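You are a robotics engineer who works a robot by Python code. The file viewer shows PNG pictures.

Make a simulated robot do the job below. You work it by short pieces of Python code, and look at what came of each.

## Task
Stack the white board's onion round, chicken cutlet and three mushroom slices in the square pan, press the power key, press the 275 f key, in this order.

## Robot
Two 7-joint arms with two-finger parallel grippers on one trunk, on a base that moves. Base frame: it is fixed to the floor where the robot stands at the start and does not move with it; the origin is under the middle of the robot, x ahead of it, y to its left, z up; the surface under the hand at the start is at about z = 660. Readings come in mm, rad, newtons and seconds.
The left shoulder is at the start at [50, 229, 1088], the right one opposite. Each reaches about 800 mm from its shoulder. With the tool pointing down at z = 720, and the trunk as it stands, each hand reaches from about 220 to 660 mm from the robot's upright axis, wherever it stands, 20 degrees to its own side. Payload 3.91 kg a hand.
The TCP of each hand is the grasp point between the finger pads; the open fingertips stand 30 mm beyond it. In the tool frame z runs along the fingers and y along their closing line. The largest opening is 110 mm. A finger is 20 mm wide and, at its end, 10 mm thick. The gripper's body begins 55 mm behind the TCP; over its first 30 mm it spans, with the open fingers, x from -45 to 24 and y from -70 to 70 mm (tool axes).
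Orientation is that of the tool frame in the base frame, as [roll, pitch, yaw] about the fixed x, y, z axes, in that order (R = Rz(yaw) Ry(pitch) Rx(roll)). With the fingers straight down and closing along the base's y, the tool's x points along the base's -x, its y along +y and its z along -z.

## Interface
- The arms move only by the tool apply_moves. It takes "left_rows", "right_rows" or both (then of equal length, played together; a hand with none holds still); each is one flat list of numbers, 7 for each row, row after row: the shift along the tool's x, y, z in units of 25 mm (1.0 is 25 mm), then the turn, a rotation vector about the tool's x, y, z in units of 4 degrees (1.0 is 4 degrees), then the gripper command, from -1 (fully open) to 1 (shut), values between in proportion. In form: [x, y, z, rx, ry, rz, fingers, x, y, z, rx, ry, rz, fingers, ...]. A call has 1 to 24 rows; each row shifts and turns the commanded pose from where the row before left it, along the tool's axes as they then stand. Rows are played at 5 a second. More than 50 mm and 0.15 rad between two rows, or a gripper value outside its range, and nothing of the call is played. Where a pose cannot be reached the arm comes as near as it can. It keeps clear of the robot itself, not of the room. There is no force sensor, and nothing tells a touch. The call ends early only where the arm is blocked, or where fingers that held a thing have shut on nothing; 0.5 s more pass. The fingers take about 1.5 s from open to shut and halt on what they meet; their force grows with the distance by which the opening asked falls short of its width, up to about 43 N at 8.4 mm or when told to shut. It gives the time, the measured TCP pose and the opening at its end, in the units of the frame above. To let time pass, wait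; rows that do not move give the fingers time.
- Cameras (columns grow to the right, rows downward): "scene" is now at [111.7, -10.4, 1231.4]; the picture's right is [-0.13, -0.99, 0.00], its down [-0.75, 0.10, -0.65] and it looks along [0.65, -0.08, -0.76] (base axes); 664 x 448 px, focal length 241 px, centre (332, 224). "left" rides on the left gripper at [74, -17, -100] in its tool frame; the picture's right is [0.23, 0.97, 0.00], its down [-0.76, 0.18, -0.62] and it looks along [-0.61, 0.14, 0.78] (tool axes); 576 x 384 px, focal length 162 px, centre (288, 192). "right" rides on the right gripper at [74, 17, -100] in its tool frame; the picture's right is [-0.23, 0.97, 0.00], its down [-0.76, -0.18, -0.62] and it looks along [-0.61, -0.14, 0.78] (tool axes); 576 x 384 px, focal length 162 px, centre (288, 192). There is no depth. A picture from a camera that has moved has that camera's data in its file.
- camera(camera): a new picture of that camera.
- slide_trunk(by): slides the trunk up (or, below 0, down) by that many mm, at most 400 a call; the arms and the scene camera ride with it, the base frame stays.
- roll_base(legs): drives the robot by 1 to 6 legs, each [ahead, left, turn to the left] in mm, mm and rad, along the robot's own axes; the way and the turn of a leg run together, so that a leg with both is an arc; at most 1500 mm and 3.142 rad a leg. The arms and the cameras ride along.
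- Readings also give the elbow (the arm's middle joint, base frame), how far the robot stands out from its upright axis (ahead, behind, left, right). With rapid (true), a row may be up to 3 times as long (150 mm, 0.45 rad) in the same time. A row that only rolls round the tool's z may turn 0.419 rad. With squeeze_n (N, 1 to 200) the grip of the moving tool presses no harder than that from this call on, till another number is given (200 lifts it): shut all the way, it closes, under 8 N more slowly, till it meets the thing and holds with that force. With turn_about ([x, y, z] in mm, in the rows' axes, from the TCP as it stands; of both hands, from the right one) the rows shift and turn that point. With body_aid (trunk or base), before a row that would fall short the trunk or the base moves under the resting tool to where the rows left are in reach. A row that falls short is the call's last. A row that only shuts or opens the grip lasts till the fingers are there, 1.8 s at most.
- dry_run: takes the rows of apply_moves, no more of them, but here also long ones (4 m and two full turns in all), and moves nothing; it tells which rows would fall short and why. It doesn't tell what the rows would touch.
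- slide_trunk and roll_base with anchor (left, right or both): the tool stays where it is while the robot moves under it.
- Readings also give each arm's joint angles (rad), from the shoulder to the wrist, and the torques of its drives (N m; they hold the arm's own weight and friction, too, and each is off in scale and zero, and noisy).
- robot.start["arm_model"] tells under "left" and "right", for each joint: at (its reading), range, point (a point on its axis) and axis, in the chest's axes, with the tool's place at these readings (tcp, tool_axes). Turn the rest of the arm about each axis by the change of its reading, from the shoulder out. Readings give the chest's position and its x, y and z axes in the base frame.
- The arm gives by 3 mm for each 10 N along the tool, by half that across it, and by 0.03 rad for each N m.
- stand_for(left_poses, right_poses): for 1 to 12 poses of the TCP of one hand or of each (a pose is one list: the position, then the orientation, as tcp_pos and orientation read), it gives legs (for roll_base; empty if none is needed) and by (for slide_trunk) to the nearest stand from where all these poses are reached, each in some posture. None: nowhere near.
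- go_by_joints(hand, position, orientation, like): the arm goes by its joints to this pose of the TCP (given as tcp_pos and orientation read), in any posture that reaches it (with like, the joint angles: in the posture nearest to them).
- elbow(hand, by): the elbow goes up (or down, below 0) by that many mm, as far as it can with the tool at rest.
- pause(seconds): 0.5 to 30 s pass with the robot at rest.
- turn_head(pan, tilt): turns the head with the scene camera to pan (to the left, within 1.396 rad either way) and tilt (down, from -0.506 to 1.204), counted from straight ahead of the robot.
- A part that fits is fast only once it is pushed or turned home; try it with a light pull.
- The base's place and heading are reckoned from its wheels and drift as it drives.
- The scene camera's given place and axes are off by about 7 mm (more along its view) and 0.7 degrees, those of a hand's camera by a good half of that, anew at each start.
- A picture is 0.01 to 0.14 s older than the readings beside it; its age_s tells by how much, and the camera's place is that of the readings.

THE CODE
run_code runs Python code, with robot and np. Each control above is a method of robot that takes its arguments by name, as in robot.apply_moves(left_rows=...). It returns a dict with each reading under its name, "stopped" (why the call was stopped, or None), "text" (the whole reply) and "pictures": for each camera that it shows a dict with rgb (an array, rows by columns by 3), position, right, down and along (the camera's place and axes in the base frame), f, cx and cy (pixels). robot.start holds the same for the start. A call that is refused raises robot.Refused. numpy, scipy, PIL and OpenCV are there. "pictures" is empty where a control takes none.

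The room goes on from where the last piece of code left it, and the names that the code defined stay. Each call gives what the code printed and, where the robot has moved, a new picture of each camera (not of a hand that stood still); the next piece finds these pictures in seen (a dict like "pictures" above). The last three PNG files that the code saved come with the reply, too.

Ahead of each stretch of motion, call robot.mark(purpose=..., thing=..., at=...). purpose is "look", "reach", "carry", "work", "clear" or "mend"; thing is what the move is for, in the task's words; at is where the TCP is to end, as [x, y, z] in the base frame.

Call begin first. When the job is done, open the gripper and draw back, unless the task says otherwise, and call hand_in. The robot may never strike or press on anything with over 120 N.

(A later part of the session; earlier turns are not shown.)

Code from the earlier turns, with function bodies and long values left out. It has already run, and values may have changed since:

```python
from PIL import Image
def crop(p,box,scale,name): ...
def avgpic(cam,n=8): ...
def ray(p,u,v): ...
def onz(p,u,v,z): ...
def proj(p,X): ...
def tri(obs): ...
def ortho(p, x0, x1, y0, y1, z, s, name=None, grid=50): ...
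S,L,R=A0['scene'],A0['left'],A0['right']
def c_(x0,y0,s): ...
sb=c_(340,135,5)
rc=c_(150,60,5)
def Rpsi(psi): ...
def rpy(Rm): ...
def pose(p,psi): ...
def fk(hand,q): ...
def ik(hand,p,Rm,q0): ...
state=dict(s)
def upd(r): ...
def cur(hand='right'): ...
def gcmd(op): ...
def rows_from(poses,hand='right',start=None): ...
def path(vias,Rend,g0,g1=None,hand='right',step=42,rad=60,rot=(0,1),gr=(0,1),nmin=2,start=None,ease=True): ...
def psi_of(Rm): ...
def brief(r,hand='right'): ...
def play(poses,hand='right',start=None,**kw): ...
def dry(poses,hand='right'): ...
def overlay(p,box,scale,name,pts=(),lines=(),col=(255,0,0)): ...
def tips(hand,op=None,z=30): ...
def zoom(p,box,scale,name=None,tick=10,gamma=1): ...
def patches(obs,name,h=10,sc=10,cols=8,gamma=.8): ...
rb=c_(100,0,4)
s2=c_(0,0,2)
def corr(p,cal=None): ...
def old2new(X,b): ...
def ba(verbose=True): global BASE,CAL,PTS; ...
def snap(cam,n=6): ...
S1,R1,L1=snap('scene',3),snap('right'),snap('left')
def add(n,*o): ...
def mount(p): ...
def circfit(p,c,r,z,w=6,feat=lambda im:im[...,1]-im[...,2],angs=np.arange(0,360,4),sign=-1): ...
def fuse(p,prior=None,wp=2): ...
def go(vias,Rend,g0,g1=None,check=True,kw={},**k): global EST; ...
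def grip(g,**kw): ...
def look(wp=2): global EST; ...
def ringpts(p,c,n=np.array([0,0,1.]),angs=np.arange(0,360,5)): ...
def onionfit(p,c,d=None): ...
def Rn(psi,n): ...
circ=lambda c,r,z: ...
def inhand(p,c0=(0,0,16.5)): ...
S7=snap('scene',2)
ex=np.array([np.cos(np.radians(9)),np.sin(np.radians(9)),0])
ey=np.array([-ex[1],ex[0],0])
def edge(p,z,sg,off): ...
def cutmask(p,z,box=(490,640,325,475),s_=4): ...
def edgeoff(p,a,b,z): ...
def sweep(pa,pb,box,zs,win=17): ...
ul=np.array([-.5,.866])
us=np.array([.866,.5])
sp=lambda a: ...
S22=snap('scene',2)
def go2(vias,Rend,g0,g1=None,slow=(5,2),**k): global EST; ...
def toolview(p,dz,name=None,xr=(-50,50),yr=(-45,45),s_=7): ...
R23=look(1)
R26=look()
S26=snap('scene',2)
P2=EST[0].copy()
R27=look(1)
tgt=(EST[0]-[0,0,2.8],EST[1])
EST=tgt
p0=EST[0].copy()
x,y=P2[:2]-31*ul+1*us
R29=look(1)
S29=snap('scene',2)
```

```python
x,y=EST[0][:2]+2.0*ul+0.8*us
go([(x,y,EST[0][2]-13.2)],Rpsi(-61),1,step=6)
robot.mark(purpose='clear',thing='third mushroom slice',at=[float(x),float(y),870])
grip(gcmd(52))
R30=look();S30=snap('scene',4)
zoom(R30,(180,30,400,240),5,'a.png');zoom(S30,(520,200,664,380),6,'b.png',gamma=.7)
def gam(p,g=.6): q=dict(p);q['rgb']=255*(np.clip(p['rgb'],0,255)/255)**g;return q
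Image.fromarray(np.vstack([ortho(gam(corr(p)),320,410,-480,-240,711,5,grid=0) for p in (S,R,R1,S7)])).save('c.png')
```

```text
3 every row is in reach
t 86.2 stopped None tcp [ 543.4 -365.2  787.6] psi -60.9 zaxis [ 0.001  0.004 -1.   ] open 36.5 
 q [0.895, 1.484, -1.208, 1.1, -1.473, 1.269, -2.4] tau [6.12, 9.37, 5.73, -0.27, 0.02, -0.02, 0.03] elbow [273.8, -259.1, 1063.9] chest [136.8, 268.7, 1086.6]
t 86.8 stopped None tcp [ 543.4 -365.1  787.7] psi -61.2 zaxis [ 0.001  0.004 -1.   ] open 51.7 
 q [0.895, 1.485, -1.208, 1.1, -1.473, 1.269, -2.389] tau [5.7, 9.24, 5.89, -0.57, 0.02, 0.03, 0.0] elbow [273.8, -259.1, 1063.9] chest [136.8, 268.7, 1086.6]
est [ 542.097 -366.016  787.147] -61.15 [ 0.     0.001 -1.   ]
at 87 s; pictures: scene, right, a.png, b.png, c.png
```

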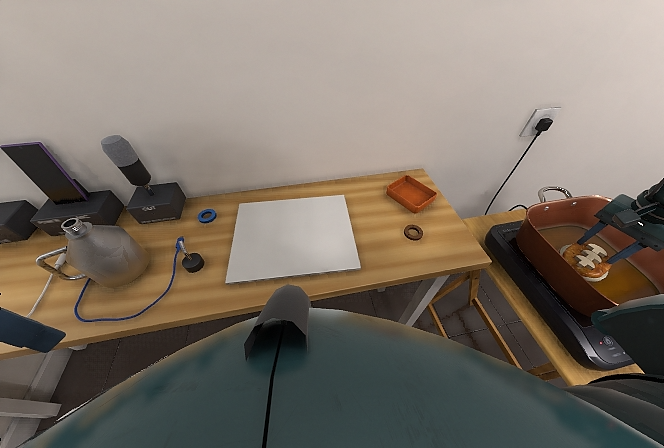

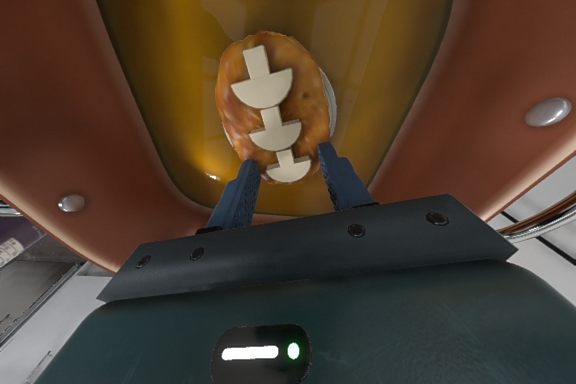

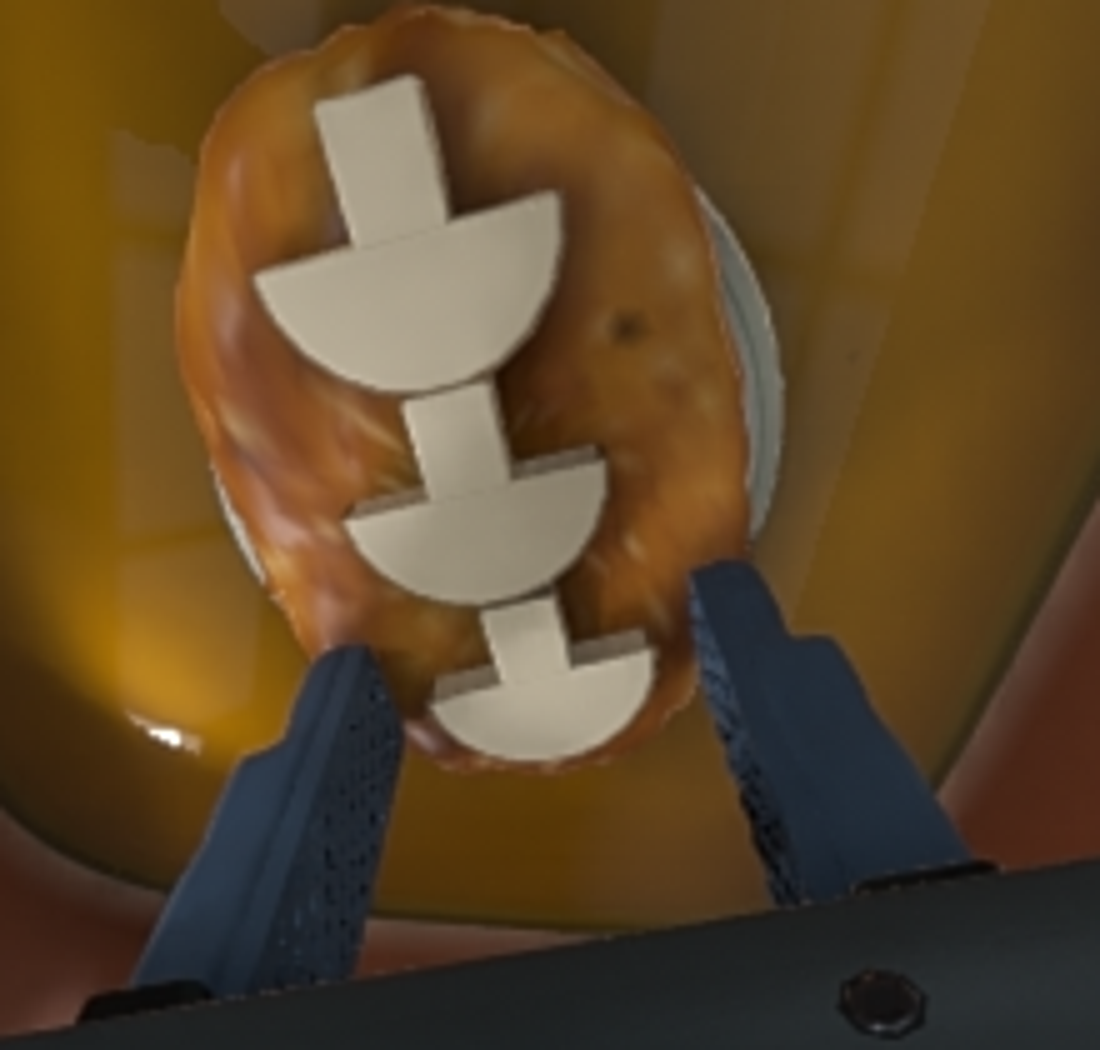

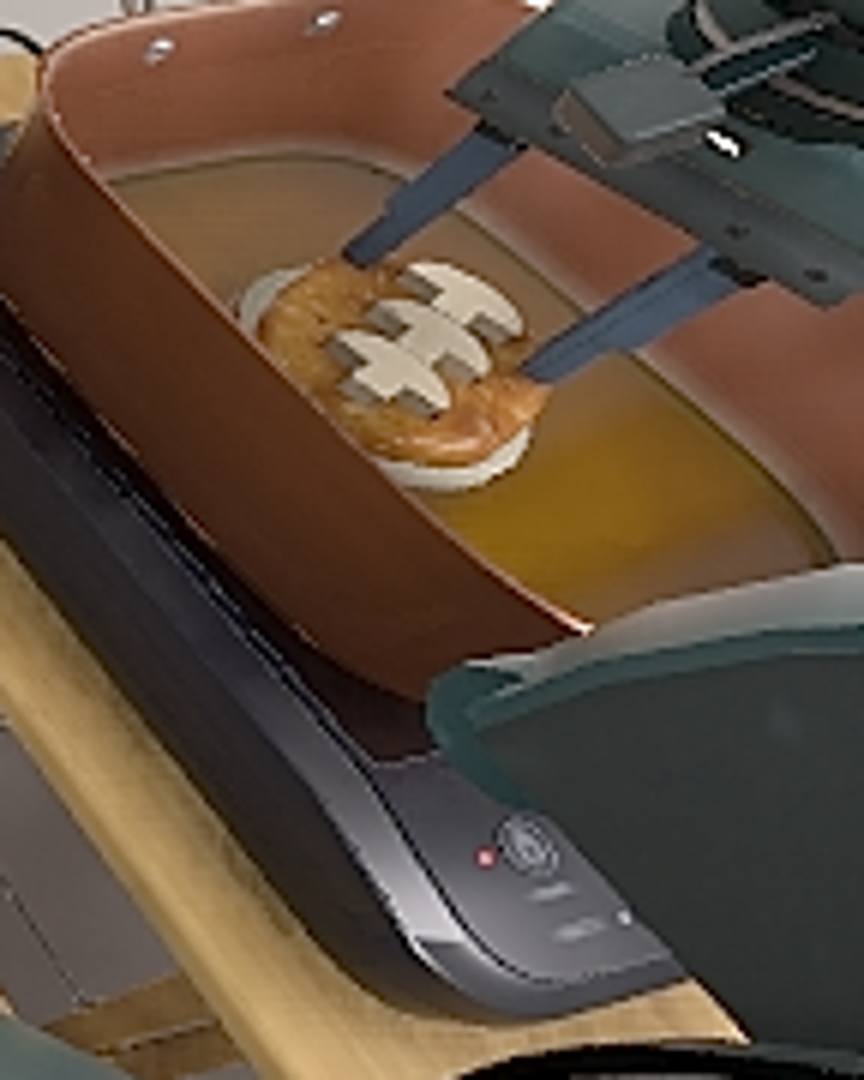

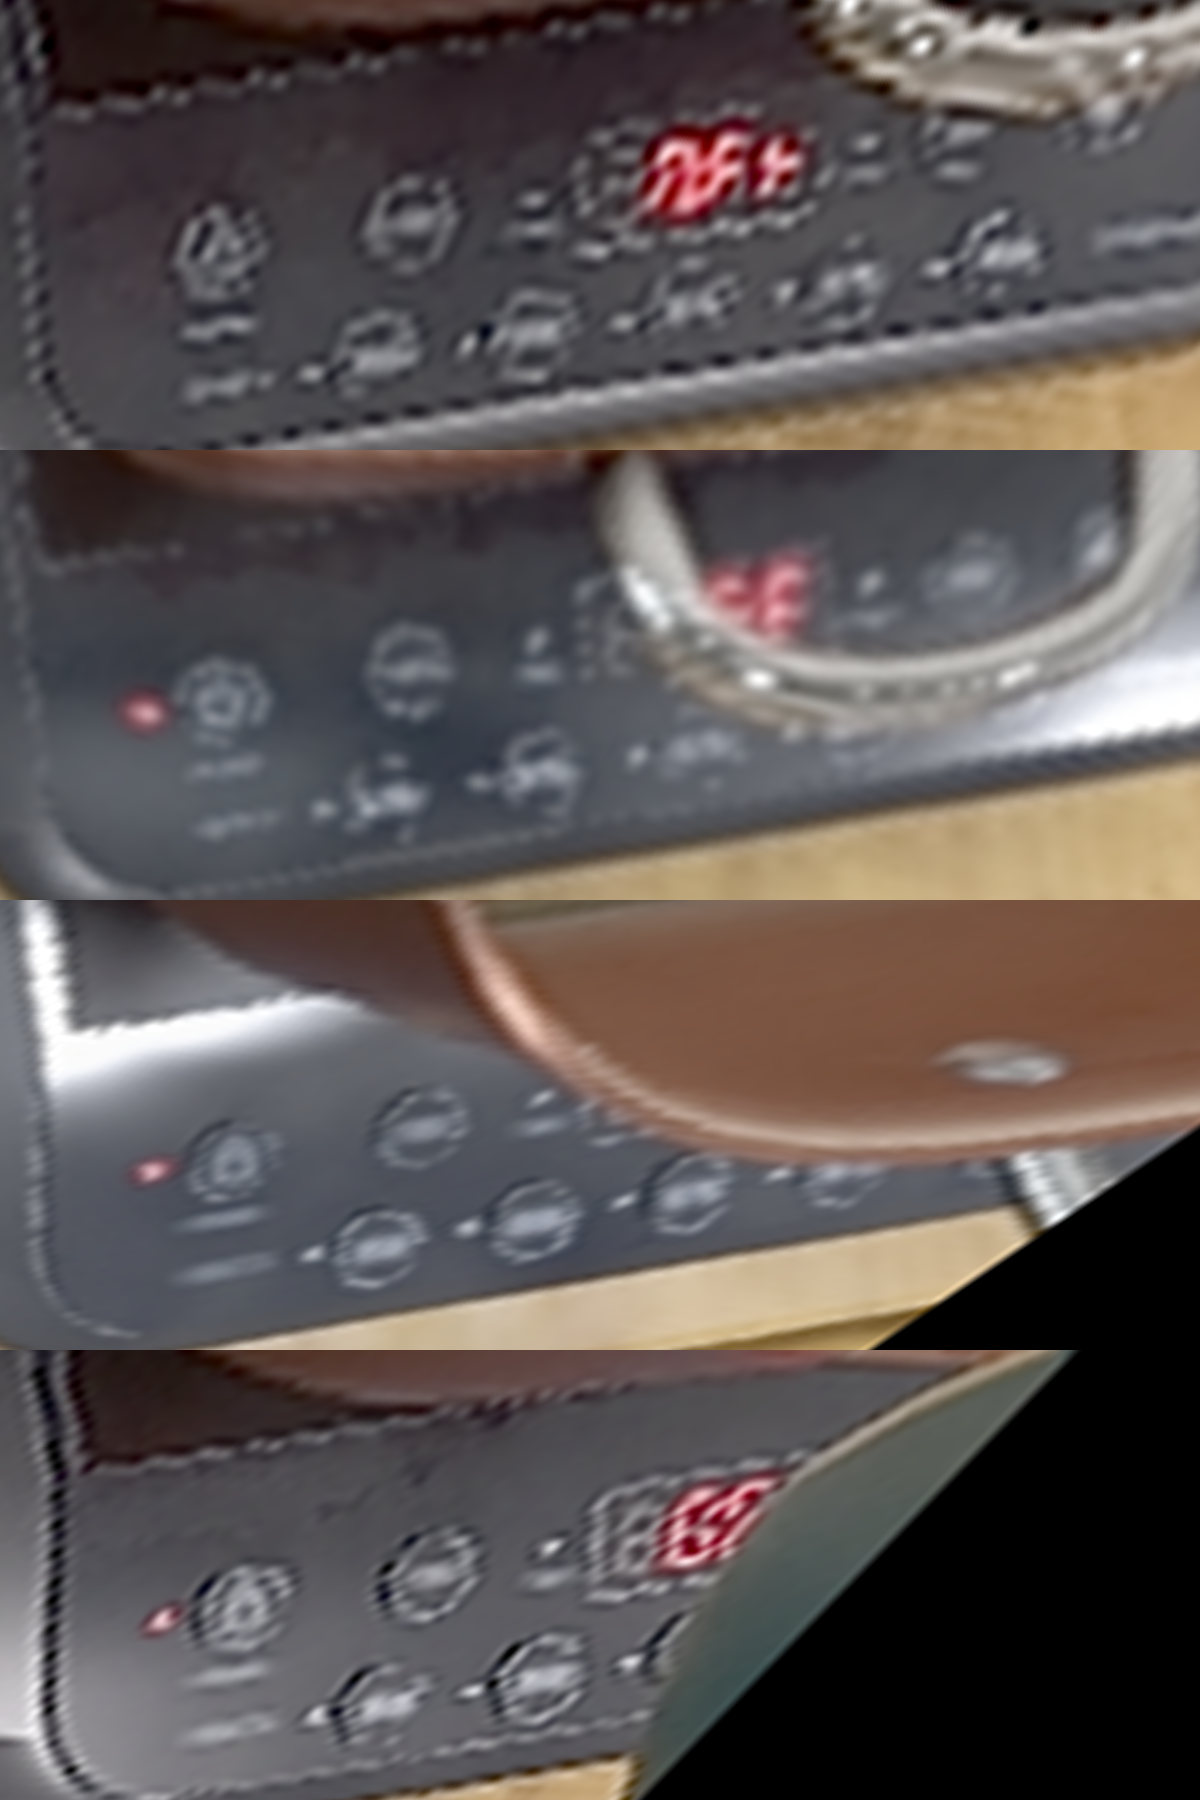

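```python
print('bottle base',onz(corr(S),*s2(1128,650),660),onz(corr(R),*rb(150,280),660),'neck',[onz(corr(R),0,68,z) for z in (850,900)],[onz(corr(S),664,285,z) for z in (850,900)])
print('shaker',[onz(corr(R),*rb(520,25),z) for z in (660,700)])
print('handle',[(z,onz(corr(S),*sb(715,600),z).round(),onz(corr(R),*rc(320,325),z).round()) for z in(800,810,820)])
def Rkey(a=33,b=15):
    n=-ex*np.tan(np.radians(a))+ey*np.tan(np.radians(b))/np.cos(np.radians(a))+np.array([0,0,1.]);n/=np.linalg.norm(n)
    z=-n;y=np.cross(z,ex);y/=np.linalg.norm(y);return np.array([np.cross(y,z),y,z]).T
RK=Rkey();print(RK)
CORN=np.array([-9,-8,30.5]);NP=-ex*.19+np.array([0,0,.982])
def boxpts(x,y,z,d=6): return np.array(np.meshgrid(*[np.linspace(a,b,int((b-a)/d)+2) for a,b in(x,y,z)])).reshape(3,-1).T
HP=np.vstack([boxpts((-11,11),(-17,17),(-55,30)),boxpts((-45,26),(-66,66),(-115,-55)),boxpts((-42,42),(-42,42),(-230,-115)),boxpts((55,108),(-8,45),(-135,-84)),boxpts((20,70),(-5,35),(-160,-115))])
from scipy.spatial import cKDTree
PC=np.array([525,-345,0.]);aa=np.linspace(0,2*np.pi,300)
rim=PC+np.outer(140*np.sign(np.cos(aa))*abs(np.cos(aa))**.35,ex)+np.outer(140*np.sign(np.sin(aa))*abs(np.sin(aa))**.35,ey)+[0,0,810]
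aa=np.linspace(0,np.pi,50);hd=np.vstack([PC-np.outer(138+48*np.sin(aa)**.7,ex)+np.outer(47*np.cos(aa),ey)+[0,0,z] for z in(795,808,820)])
bot=np.array([(215+38*np.cos(a),-527+38*np.sin(a),z) for a in np.linspace(0,6.3,30) for z in range(660,980,10)])
OBS={'rim':cKDTree(rim),'handle':cKDTree(hd),'bottle':cKDTree(bot)}
def clear(t,Rm): X=t+HP@Rm.T;return {k:round(float(T.query(X)[0].min())) for k,T in OBS.items()}
for k in('power','k3','k4','k5'): print(k,PTS[k],clear(PTS[k]-RK@CORN,RK))
tp=PTS['power']-RK@CORN;hov=tp+NP*25;p0=EST[0].copy()
ps=path([(p0[0],p0[1],885),(hov[0]-12,hov[1],885),hov],RK,gcmd(52),1,start=EST,rot=(.14,.72),gr=(.15,.5),rad=50,step=40)
print(len(ps),tp)
for q in ps: print(q[0].round(),clear(q[0],q[1]))
dry(ps)
Image.fromarray(np.hstack([ortho(corr(p),280,440,-480,-260,808,4,grid=20) for p in (S,R)])).save('a.png')
```

```text
bottle base [ 220.043 -562.422  660.   ] [ 216.333 -547.193  660.   ] neck [array([ 200.612, -581.512,  850.   ]), array([ 215.925, -513.219,  900.   ])] [array([ 219.876, -597.229,  850.   ]), array([ 204.954, -520.165,  900.   ])]
shaker [array([ 176.355, -302.388,  660.   ]), array([ 185.632, -294.956,  700.   ])]
handle [(800, array([ 345., -366.,  800.]), array([ 339., -372.,  800.])), (810, array([ 339., -357.,  810.]), array([ 337., -368.,  810.])), (820, array([ 334., -349.,  820.]), array([ 335., -363.,  820.]))]
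[[ 0.815  0.149  0.56 ]
 [ 0.291 -0.941 -0.173]
 [ 0.501  0.304 -0.81 ]]
power [ 358.001 -284.13   714.524] {'rim': 32, 'handle': 6, 'bottle': 154}
k3 [ 339.492 -317.679  708.653] {'rim': 45, 'handle': 10, 'bottle': 117}
k4 [ 344.871 -349.283  708.829] {'rim': 43, 'handle': 8, 'bottle': 88}
k5 [ 350.485 -380.156  709.753] {'rim': 44, 'handle': 8, 'bottle': 61}
20 [ 349.445 -283.749  746.177]
[ 542. -366.  800.] {'rim': 67, 'handle': 92, 'bottle': 260}
[ 542. -366.  829.] {'rim': 89, 'handle': 106, 'bottle': 260}
[ 540. -365.  853.] {'rim': 106, 'handle': 120, 'bottle': 255}
[ 534. -363.  868.] {'rim': 113, 'handle': 124, 'bottle': 240}
[ 522. -358.  879.] {'rim': 123, 'handle': 120, 'bottle': 222}
[ 507. -353.  884.] {'rim': 118, 'handle': 111, 'bottle': 204}
[ 492. -347.  885.] {'rim': 107, 'handle': 104, 'bottle': 189}
[ 477. -340.  885.] {'rim': 94, 'handle': 94, 'bottle': 180}
[ 461. -334.  885.] {'rim': 80, 'handle': 79, 'bottle': 177}
[ 446. -328.  885.] {'rim': 69, 'handle': 64, 'bottle': 178}
[ 430. -322.  885.] {'rim': 59, 'handle': 52, 'bottle': 178}
[ 414. -316.  885.] {'rim': 50, 'handle': 42, 'bottle': 172}
[ 399. -310.  885.] {'rim': 44, 'handle': 36, 'bottle': 158}
[ 383. -304.  885.] {'rim': 40, 'handle': 36, 'bottle': 147}
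[ 368. -298.  884.] {'rim': 39, 'handle': 37, 'bottle': 143}
[ 353. -292.  879.] {'rim': 38, 'handle': 35, 'bottle': 146}
[ 338. -285.  851.] {'rim': 22, 'handle': 21, 'bottle': 150}
[ 340. -284.  812.] {'rim': 13, 'handle': 19, 'bottle': 151}
[ 343. -284.  784.] {'rim': 26, 'handle': 27, 'bottle': 152}
[ 345. -284.  771.] {'rim': 32, 'handle': 25, 'bottle': 152}
20 every row is in reach
at 87 s; pictures: scene, a.png
```

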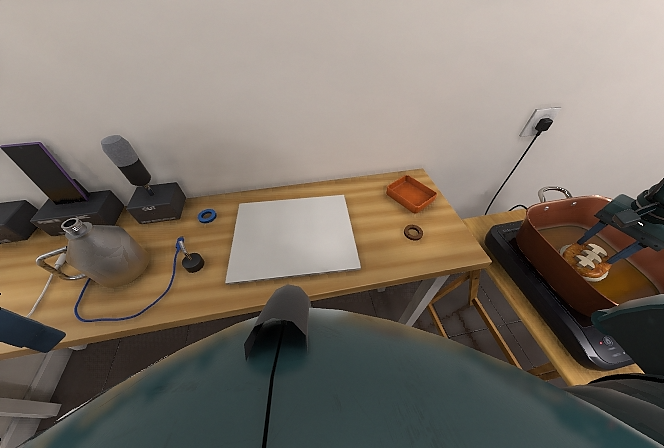

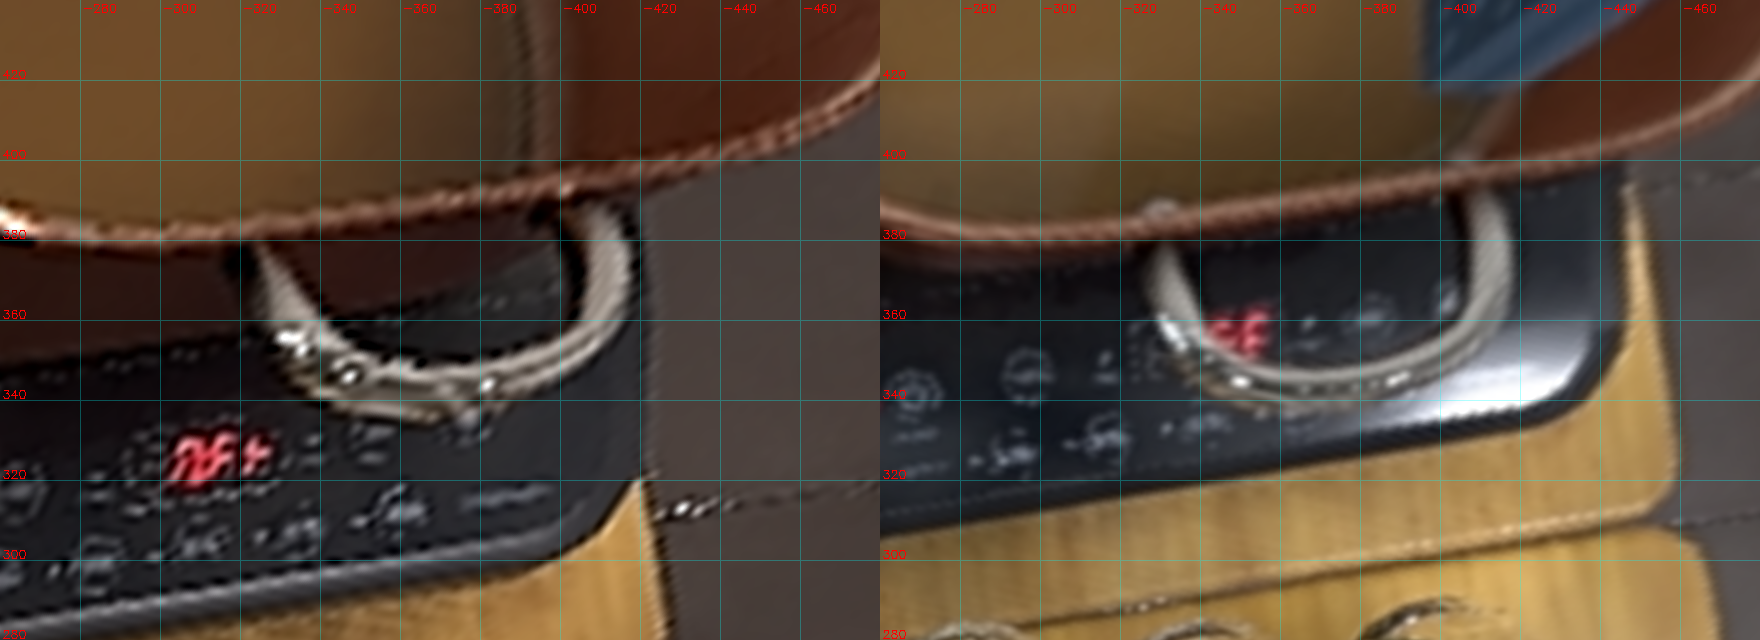

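```python
aa=np.linspace(0,np.pi,50);hd=np.vstack([PC-np.outer(138+(44+dr)*np.sin(aa)**.7,ex)+np.outer((41+dr)*np.cos(aa),ey)+[0,0,z] for dr,z in((0,795),(6,800),(6,809),(0,814))])
cyl=lambda x,y,r,z0,z1:np.array([(x+rr*np.cos(a),y+rr*np.sin(a),z) for a in np.linspace(0,6.3,30) for z in range(z0,z1+1,10) for rr in(r,r/2)])
OBS['handle']=cKDTree(hd);OBS['bowls']=cKDTree(np.vstack([cyl(245,-310,42,660,710),cyl(245,-390,42,660,710),cyl(253,-472,42,660,710)]));OBS['shaker']=cKDTree(cyl(172,-302,25,660,780))
for a,b in((33,15),(38,15),(38,20),(42,15),(42,20),(45,20)):
    Rk=Rkey(a,b);print(a,b,Rk.T@NP)
    for k in('power','k4','k5'): print('  ',k,clear(PTS[k]-Rk@CORN,Rk))
```

```text
33 15 [ 0.331  0.299 -0.895]
   power {'rim': 32, 'handle': 12, 'bottle': 154, 'bowls': 52, 'shaker': 67}
   k4 {'rim': 43, 'handle': 6, 'bottle': 88, 'bowls': 33, 'shaker': 34}
   k5 {'rim': 44, 'handle': 5, 'bottle': 61, 'bowls': 33, 'shaker': 37}
38 15 [ 0.4    0.316 -0.86 ]
   power {'rim': 39, 'handle': 16, 'bottle': 151, 'bowls': 45, 'shaker': 55}
   k4 {'rim': 50, 'handle': 13, 'bottle': 85, 'bowls': 25, 'shaker': 23}
   k5 {'rim': 50, 'handle': 13, 'bottle': 56, 'bowls': 26, 'shaker': 27}
38 20 [ 0.361  0.412 -0.837]
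   power {'rim': 38, 'handle': 24, 'bottle': 160, 'bowls': 44, 'shaker': 58}
   k4 {'rim': 44, 'handle': 13, 'bottle': 95, 'bowls': 19, 'shaker': 25}
   k5 {'rim': 43, 'handle': 11, 'bottle': 68, 'bowls': 20, 'shaker': 27}
42 15 [ 0.452  0.333 -0.828]
   power {'rim': 45, 'handle': 19, 'bottle': 148, 'bowls': 38, 'shaker': 46}
   k4 {'rim': 56, 'handle': 19, 'bottle': 82, 'bowls': 19, 'shaker': 16}
   k5 {'rim': 56, 'handle': 18, 'bottle': 53, 'bowls': 20, 'shaker': 23}
42 20 [ 0.407  0.432 -0.805]
   power {'rim': 43, 'handle': 28, 'bottle': 158, 'bowls': 38, 'shaker': 49}
   k4 {'rim': 49, 'handle': 19, 'bottle': 93, 'bowls': 13, 'shaker': 14}
   k5 {'rim': 48, 'handle': 17, 'bottle': 65, 'bowls': 14, 'shaker': 22}
45 20 [ 0.438  0.449 -0.779]
   power {'rim': 47, 'handle': 30, 'bottle': 157, 'bowls': 33, 'shaker': 43}
   k4 {'rim': 53, 'handle': 22, 'bottle': 91, 'bowls': 9, 'shaker': 6}
   k5 {'rim': 52, 'handle': 21, 'bottle': 63, 'bowls': 9, 'shaker': 14}
at 87 s; pictures: none, as the robot has not moved
```

```python
RK=Rkey(39,16);tp=PTS['power']-RK@CORN;hov=tp+NP*20-ex*4;p0=EST[0].copy()
ps=path([(p0[0],p0[1],888),(308,-272,888),hov],RK,gcmd(52),1,start=EST,rot=(.12,.66),gr=(.15,.5),rad=55,step=32)
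cs=[clear(q[0],q[1]) for q in ps];print(len(ps),{k:min(c[k] for c in cs) for k in cs[0]})
r=dry(ps)
if 'every row' in r['text'] and min(min(c.values()) for c in cs)>=22:
    robot.mark(purpose='reach',thing='power key',at=[float(v) for v in tp])
    r=play(ps,start=EST,squeeze_n=200);EST=ps[-1][:2]
    R31=look(1);S31=snap('scene',2)
    zoom(R31,(100,0,576,260),3,'a.png',gamma=.7);zoom(S31,(464,170,664,448),4,'b.png',gamma=.7)
    ortho(gam(corr(R31)),310,410,-480,-240,711,7,'c.png',grid=0)
```

```text
22 {'rim': 24, 'handle': 27, 'bottle': 142, 'bowls': 59, 'shaker': 57}
22 every row is in reach
t 93.1 stopped None tcp [ 338.9 -283.2  767.5] psi -156.0 zaxis [ 0.642 -0.177 -0.746] open 0.1 
 q [1.323, 2.377, -2.225, 2.073, 0.23, -0.087, -2.55] tau [-4.41, 2.52, 5.43, 1.1, 0.01, 0.19, 0.03] elbow [20.3, -198.5, 1128.0] chest [135.6, 268.5, 1088.4]
est [ 338.893 -283.518  766.722] -156.11 [ 0.641 -0.178 -0.747]
at 93 s; pictures: scene, right, a.png, b.png, c.png
```

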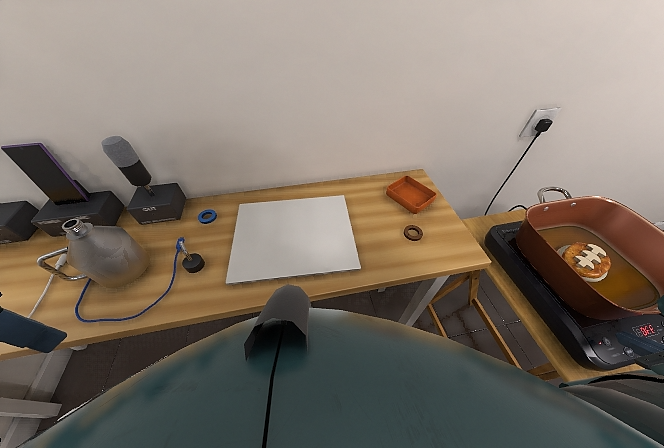

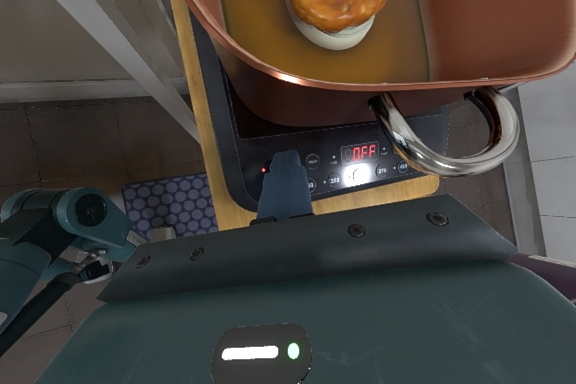

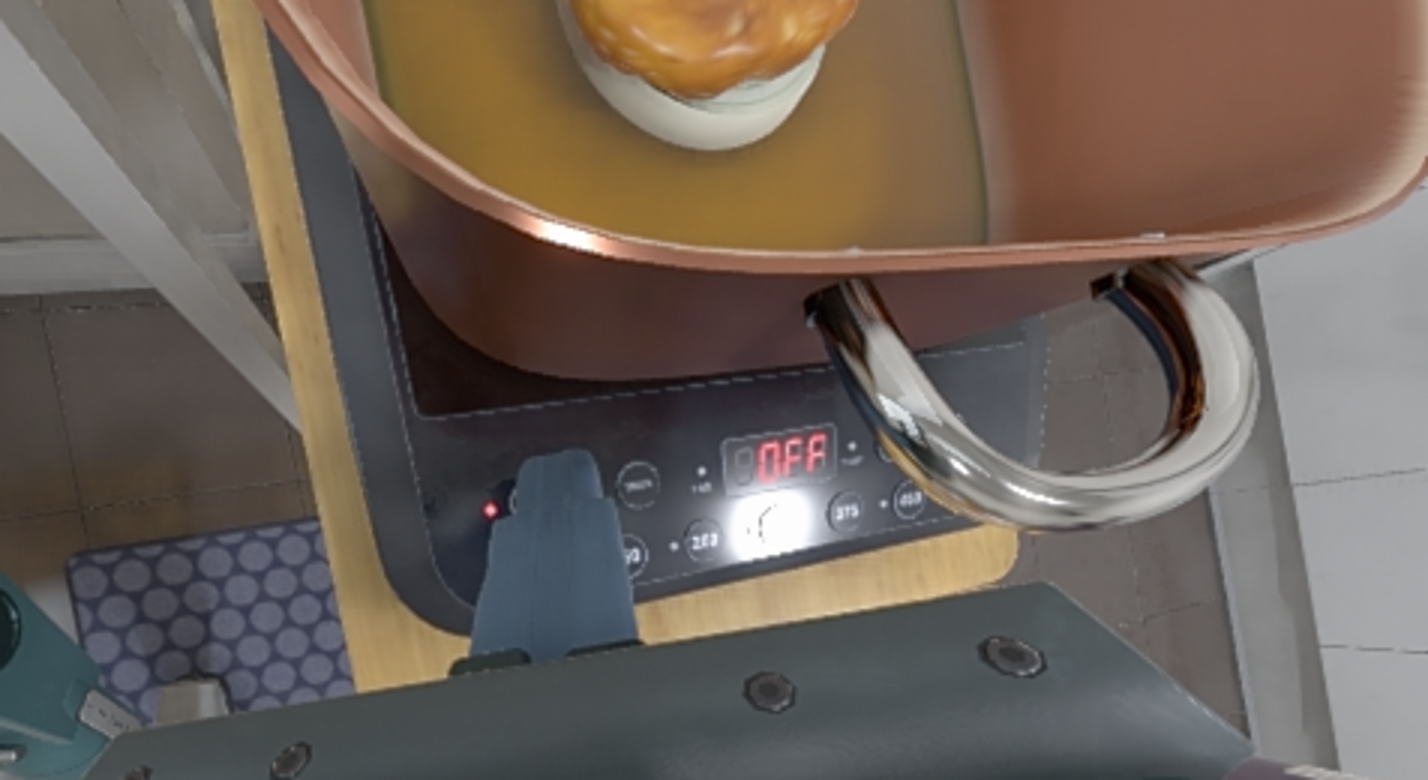

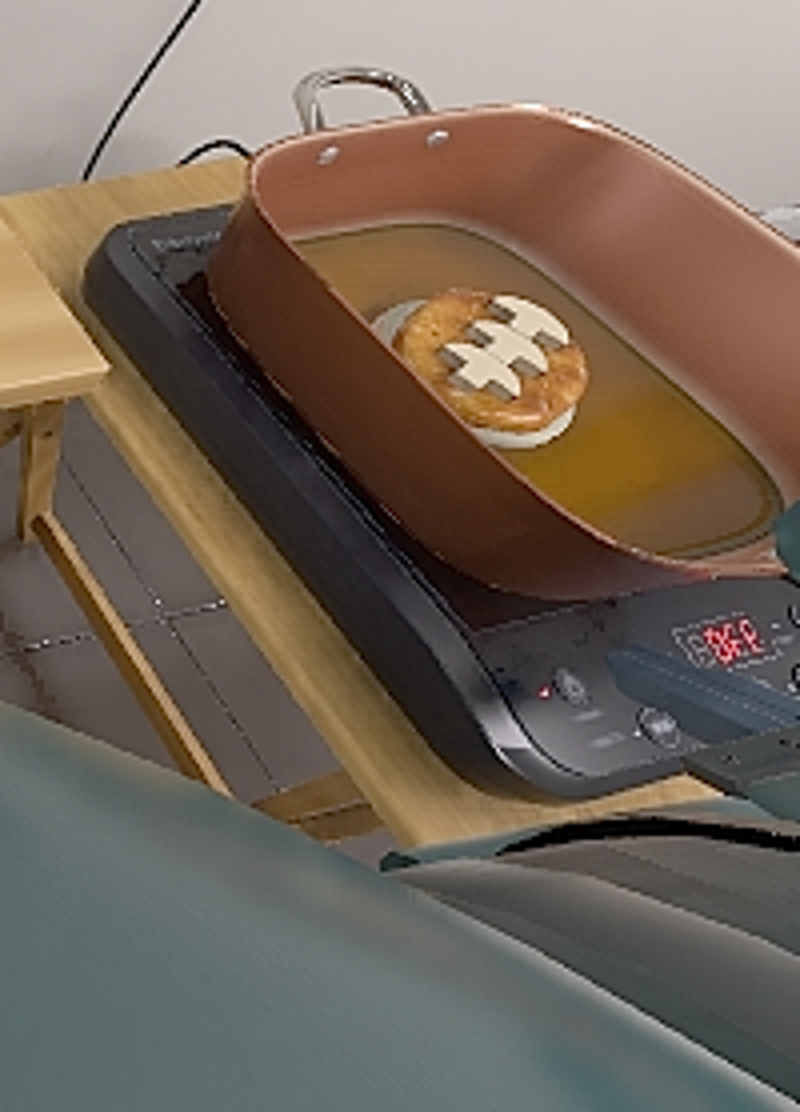

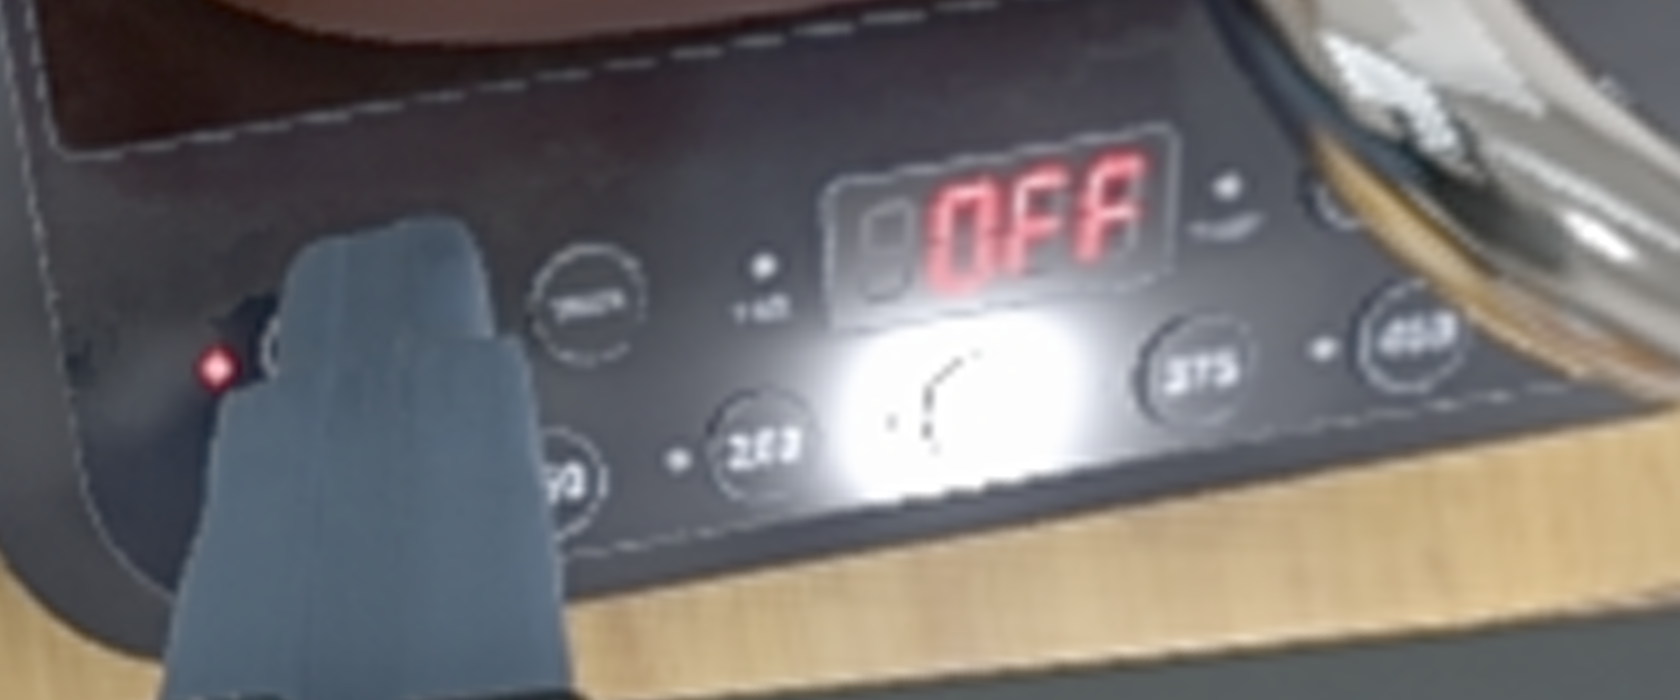

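```python
def fromortho(p,c,r_,z=711,x1=410,y1=-240,s_=7): return tuple(proj(corr(p),[x1-r_/s_,y1-c/s_,z]))
o31={'led':fromortho(R31,217,368),'k2':fromortho(R31,588,303),'k4':fromortho(R31,766,447),'k3':fromortho(R31,550,484),'plateNL':fromortho(R31,66,155)}
print({k:PTS[k] for k in o31})
for k,v in o31.items(): print(k,onz(corr(R31),*v,PTS[k][2]));add(k,(R31,*v))
ba(False)
for n in('plateNL','led','power','k2','k3','k4','k5'): print(n,PTS[n])
t,Rm=EST
tipc=[t+Rm@np.array((x,y,30)) for x,y in((10,10),(10,-10),(-10,-10),(-10,10),(10,10))]
overlay(gam(corr(R31)),(245,125,425,205),9,'a.png',[PTS[k] for k in('power','k2','k4','k5','led')],[tipc])
overlay(gam(corr(S31)),(585,315,664,370),14,'b.png',[PTS[k] for k in('power','k2','k3','k4','k5','led')],[tipc])
Image.fromarray(np.hstack([zoom(p,(550,230,620,290),6) for p in (S22,S26,S30,S31)])).save('c.png');print(np.array(tipc))
```

```text
{'led': array([ 356.231, -269.918,  712.9  ]), 'k2': array([ 364.392, -321.965,  713.914]), 'k4': array([ 344.871, -349.283,  708.829]), 'k3': array([ 339.492, -317.679,  708.653]), 'plateNL': array([ 384.262, -248.342,  718.35 ])}
led [ 357.119 -270.869  712.9  ]
k2 [ 366.074 -322.857  713.914]
k4 [ 346.348 -350.617  708.829]
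k3 [ 341.003 -319.415  708.653]
plateNL [ 385.295 -249.887  718.35 ]
scene [ 3.23  4.96 -1.85 -0.05  0.13  0.2 ] [0.57 0.81 0.54 0.09 0.05 0.04]
left [-3.34 -0.74 -1.77 -0.11 -0.26 -0.37] [0.24 0.37 0.55 0.09 0.07 0.07]
right [-0.02  2.77 14.78 -0.06  0.16  0.24] [0.2  0.33 0.5  0.07 0.04 0.04]
base [ 2.376  2.273 -0.205] screws [ 22.962  45.778  25.128 -63.166] rms 0.4139445273845691
[('rivet3', 'right', 1, array([-1.2,  0.3])), ('rivet3', 'right', 0, array([ 1. , -0.2])), ('T1right', 'right', 0, array([ 1.2, -0.9])), ('T2right', 'right', 0, array([1.3, 0.7])), ('T4right', 'right', 0, array([-0.4,  1. ])), ('T1left', 'left', 0, array([ 0.7, -1.2])), ('s3left', 'scene', 0, array([-0.7, -1.3])), ('s2left', 'scene', 0, array([-0.6, -1.3])), ('s1left', 'scene', 0, array([-0.6, -1.2])), ('T2right', 'scene', 0, array([-0.7, -1.1])), ('T3right', 'scene', 0, array([ 1.3, -0.4])), ('T4left', 'scene', 0, array([ 0.2, -1.3]))]
plateNL [ 385.22  -249.645  717.648]
led [ 357.04  -270.844  712.461]
power [ 358.978 -285.107  714.25 ]
k2 [ 365.594 -322.774  713.984]
k3 [ 340.646 -319.305  708.063]
k4 [ 346.054 -350.617  708.486]
k5 [ 351.593 -381.175  709.518]
[[ 367.136 -294.784  753.477]
 [ 364.176 -276.268  746.518]
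 [ 349.115 -282.939  735.176]
 [ 352.074 -301.454  742.135]
 [ 367.136 -294.784  753.477]]
at 93 s; pictures: a.png, b.png, c.png
```

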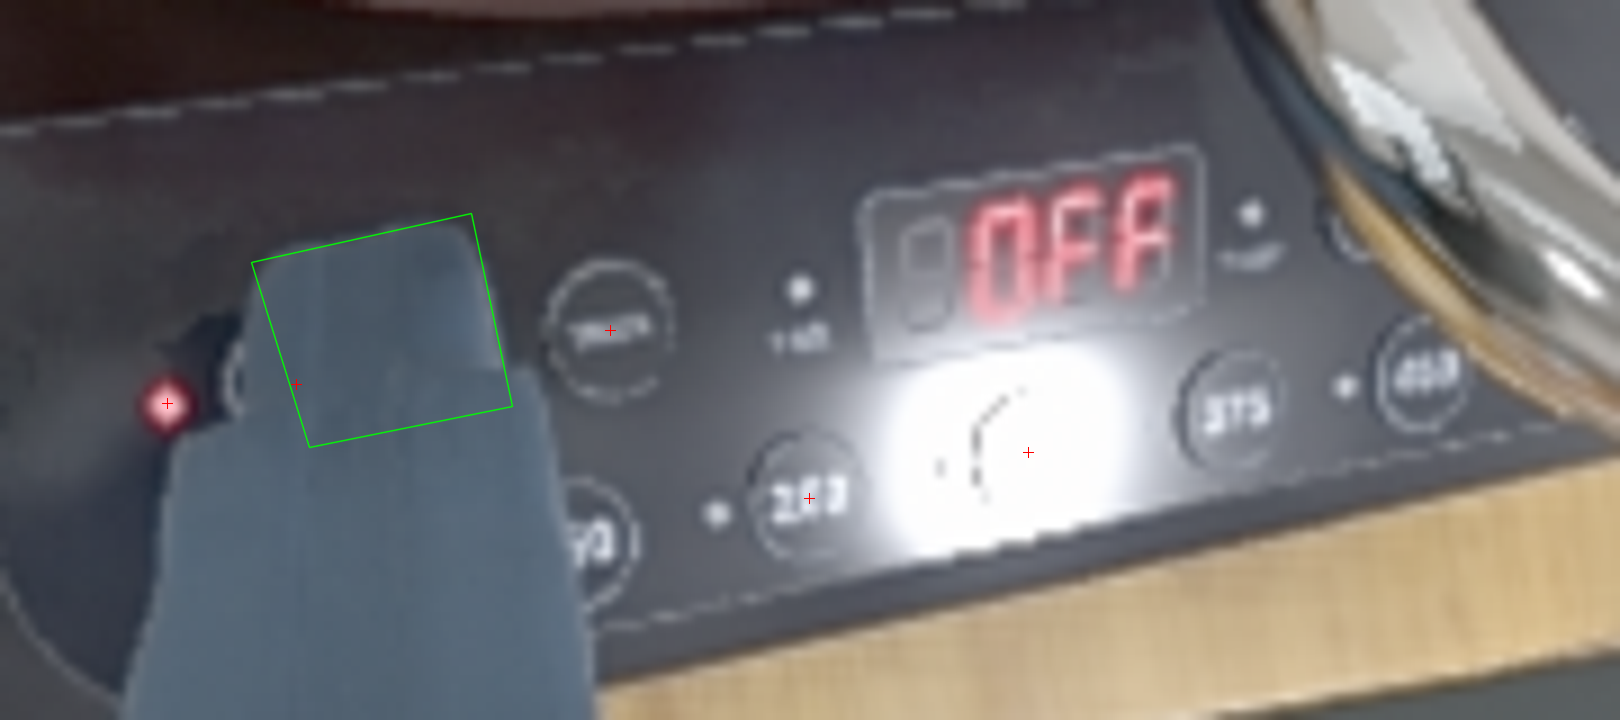

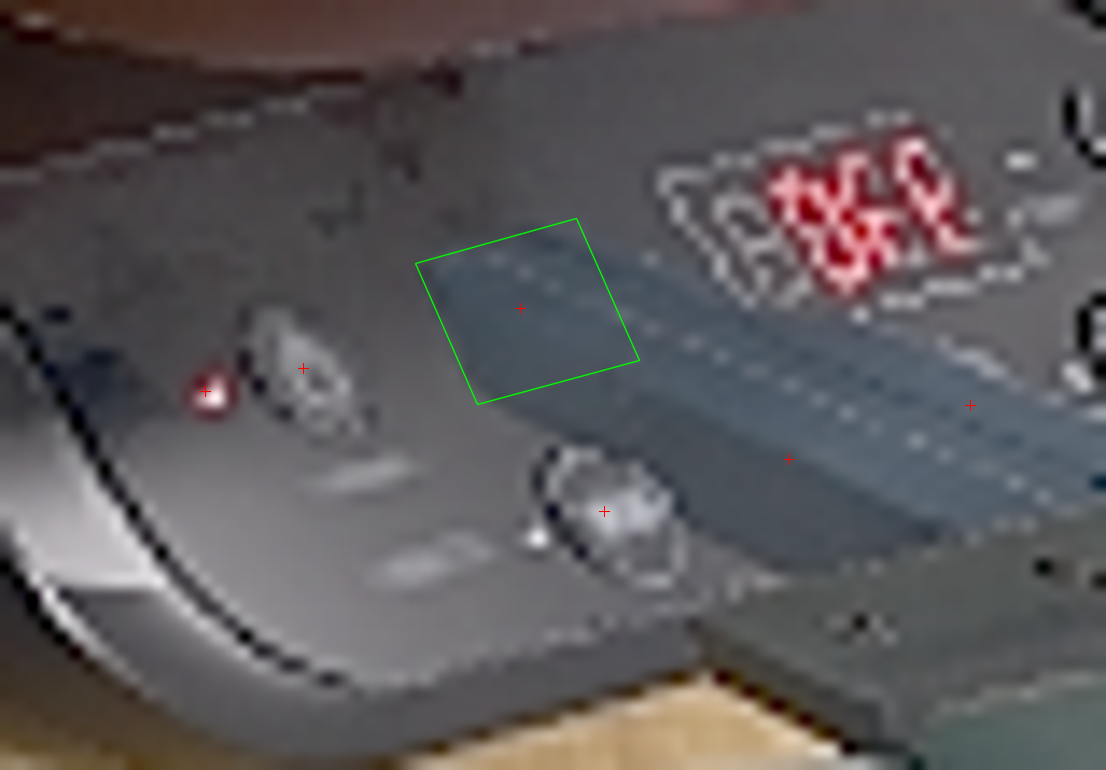

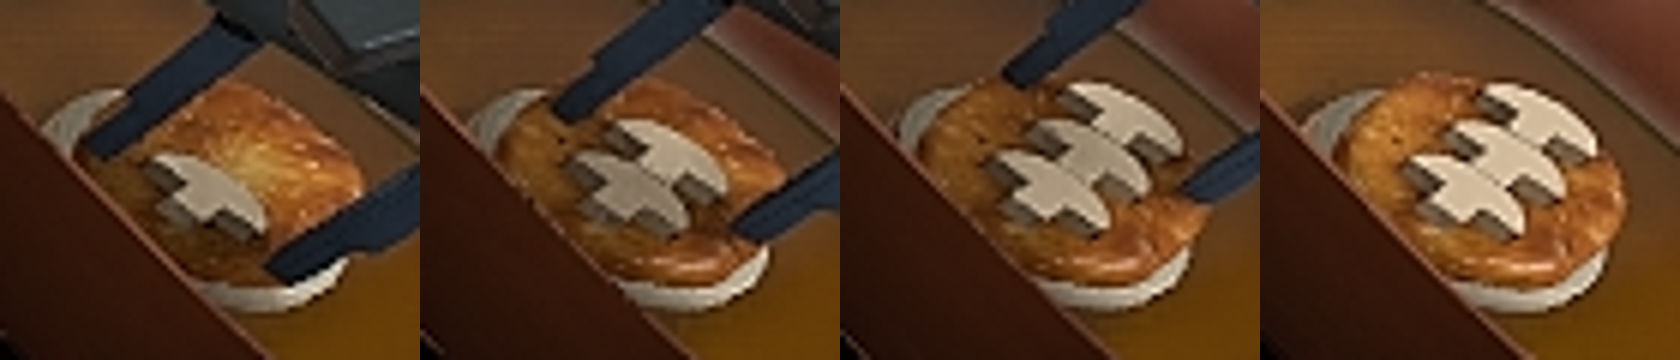

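```python
NP=-ex*.22+np.array([0,0,.9755]);CORN=np.array([-9,-8,30.])
def press_to(K,hs):
    global EST
    ps=[(K+NP*h-RK@CORN,RK,1) for h in hs];r=dry(ps);assert 'every row' in r['text'];print(clear(*ps[-1][:2]))
    r=play(ps,start=EST);EST=ps[-1][:2];return r
KP=PTS['power'].copy()
robot.mark(purpose='work',thing='power key',at=[float(v) for v in KP-RK@CORN])
press_to(KP,[13,6,1.5,-1.5])
R32=fuse(snap('right',2))[0];S32=snap('scene',1);print(EST[0],R32['hands']['right'][0])
zoom(R32,(235,115,445,215),7,'a.png',gamma=.7);zoom(S32,(585,315,664,370),12,'b.png',gamma=.7);
```

```text
4 every row is in reach
{'rim': 38, 'handle': 15, 'bottle': 152, 'bowls': 41, 'shaker': 53}
t 94.1 stopped None tcp [ 347.4 -283.6  745.8] psi -155.8 zaxis [ 0.644 -0.18  -0.743] open 0.1 
 q [1.435, 2.344, -2.313, 2.018, 0.192, -0.106, -2.553] tau [-4.89, 1.18, 0.75, 0.45, 0.0, -0.1, -0.1] elbow [23.5, -204.8, 1102.9] chest [136.4, 269.5, 1088.5]
[ 348.043 -284.157  743.075] [ 346.767 -284.252  746.094]
at 94 s; pictures: scene, right, a.png, b.png
```

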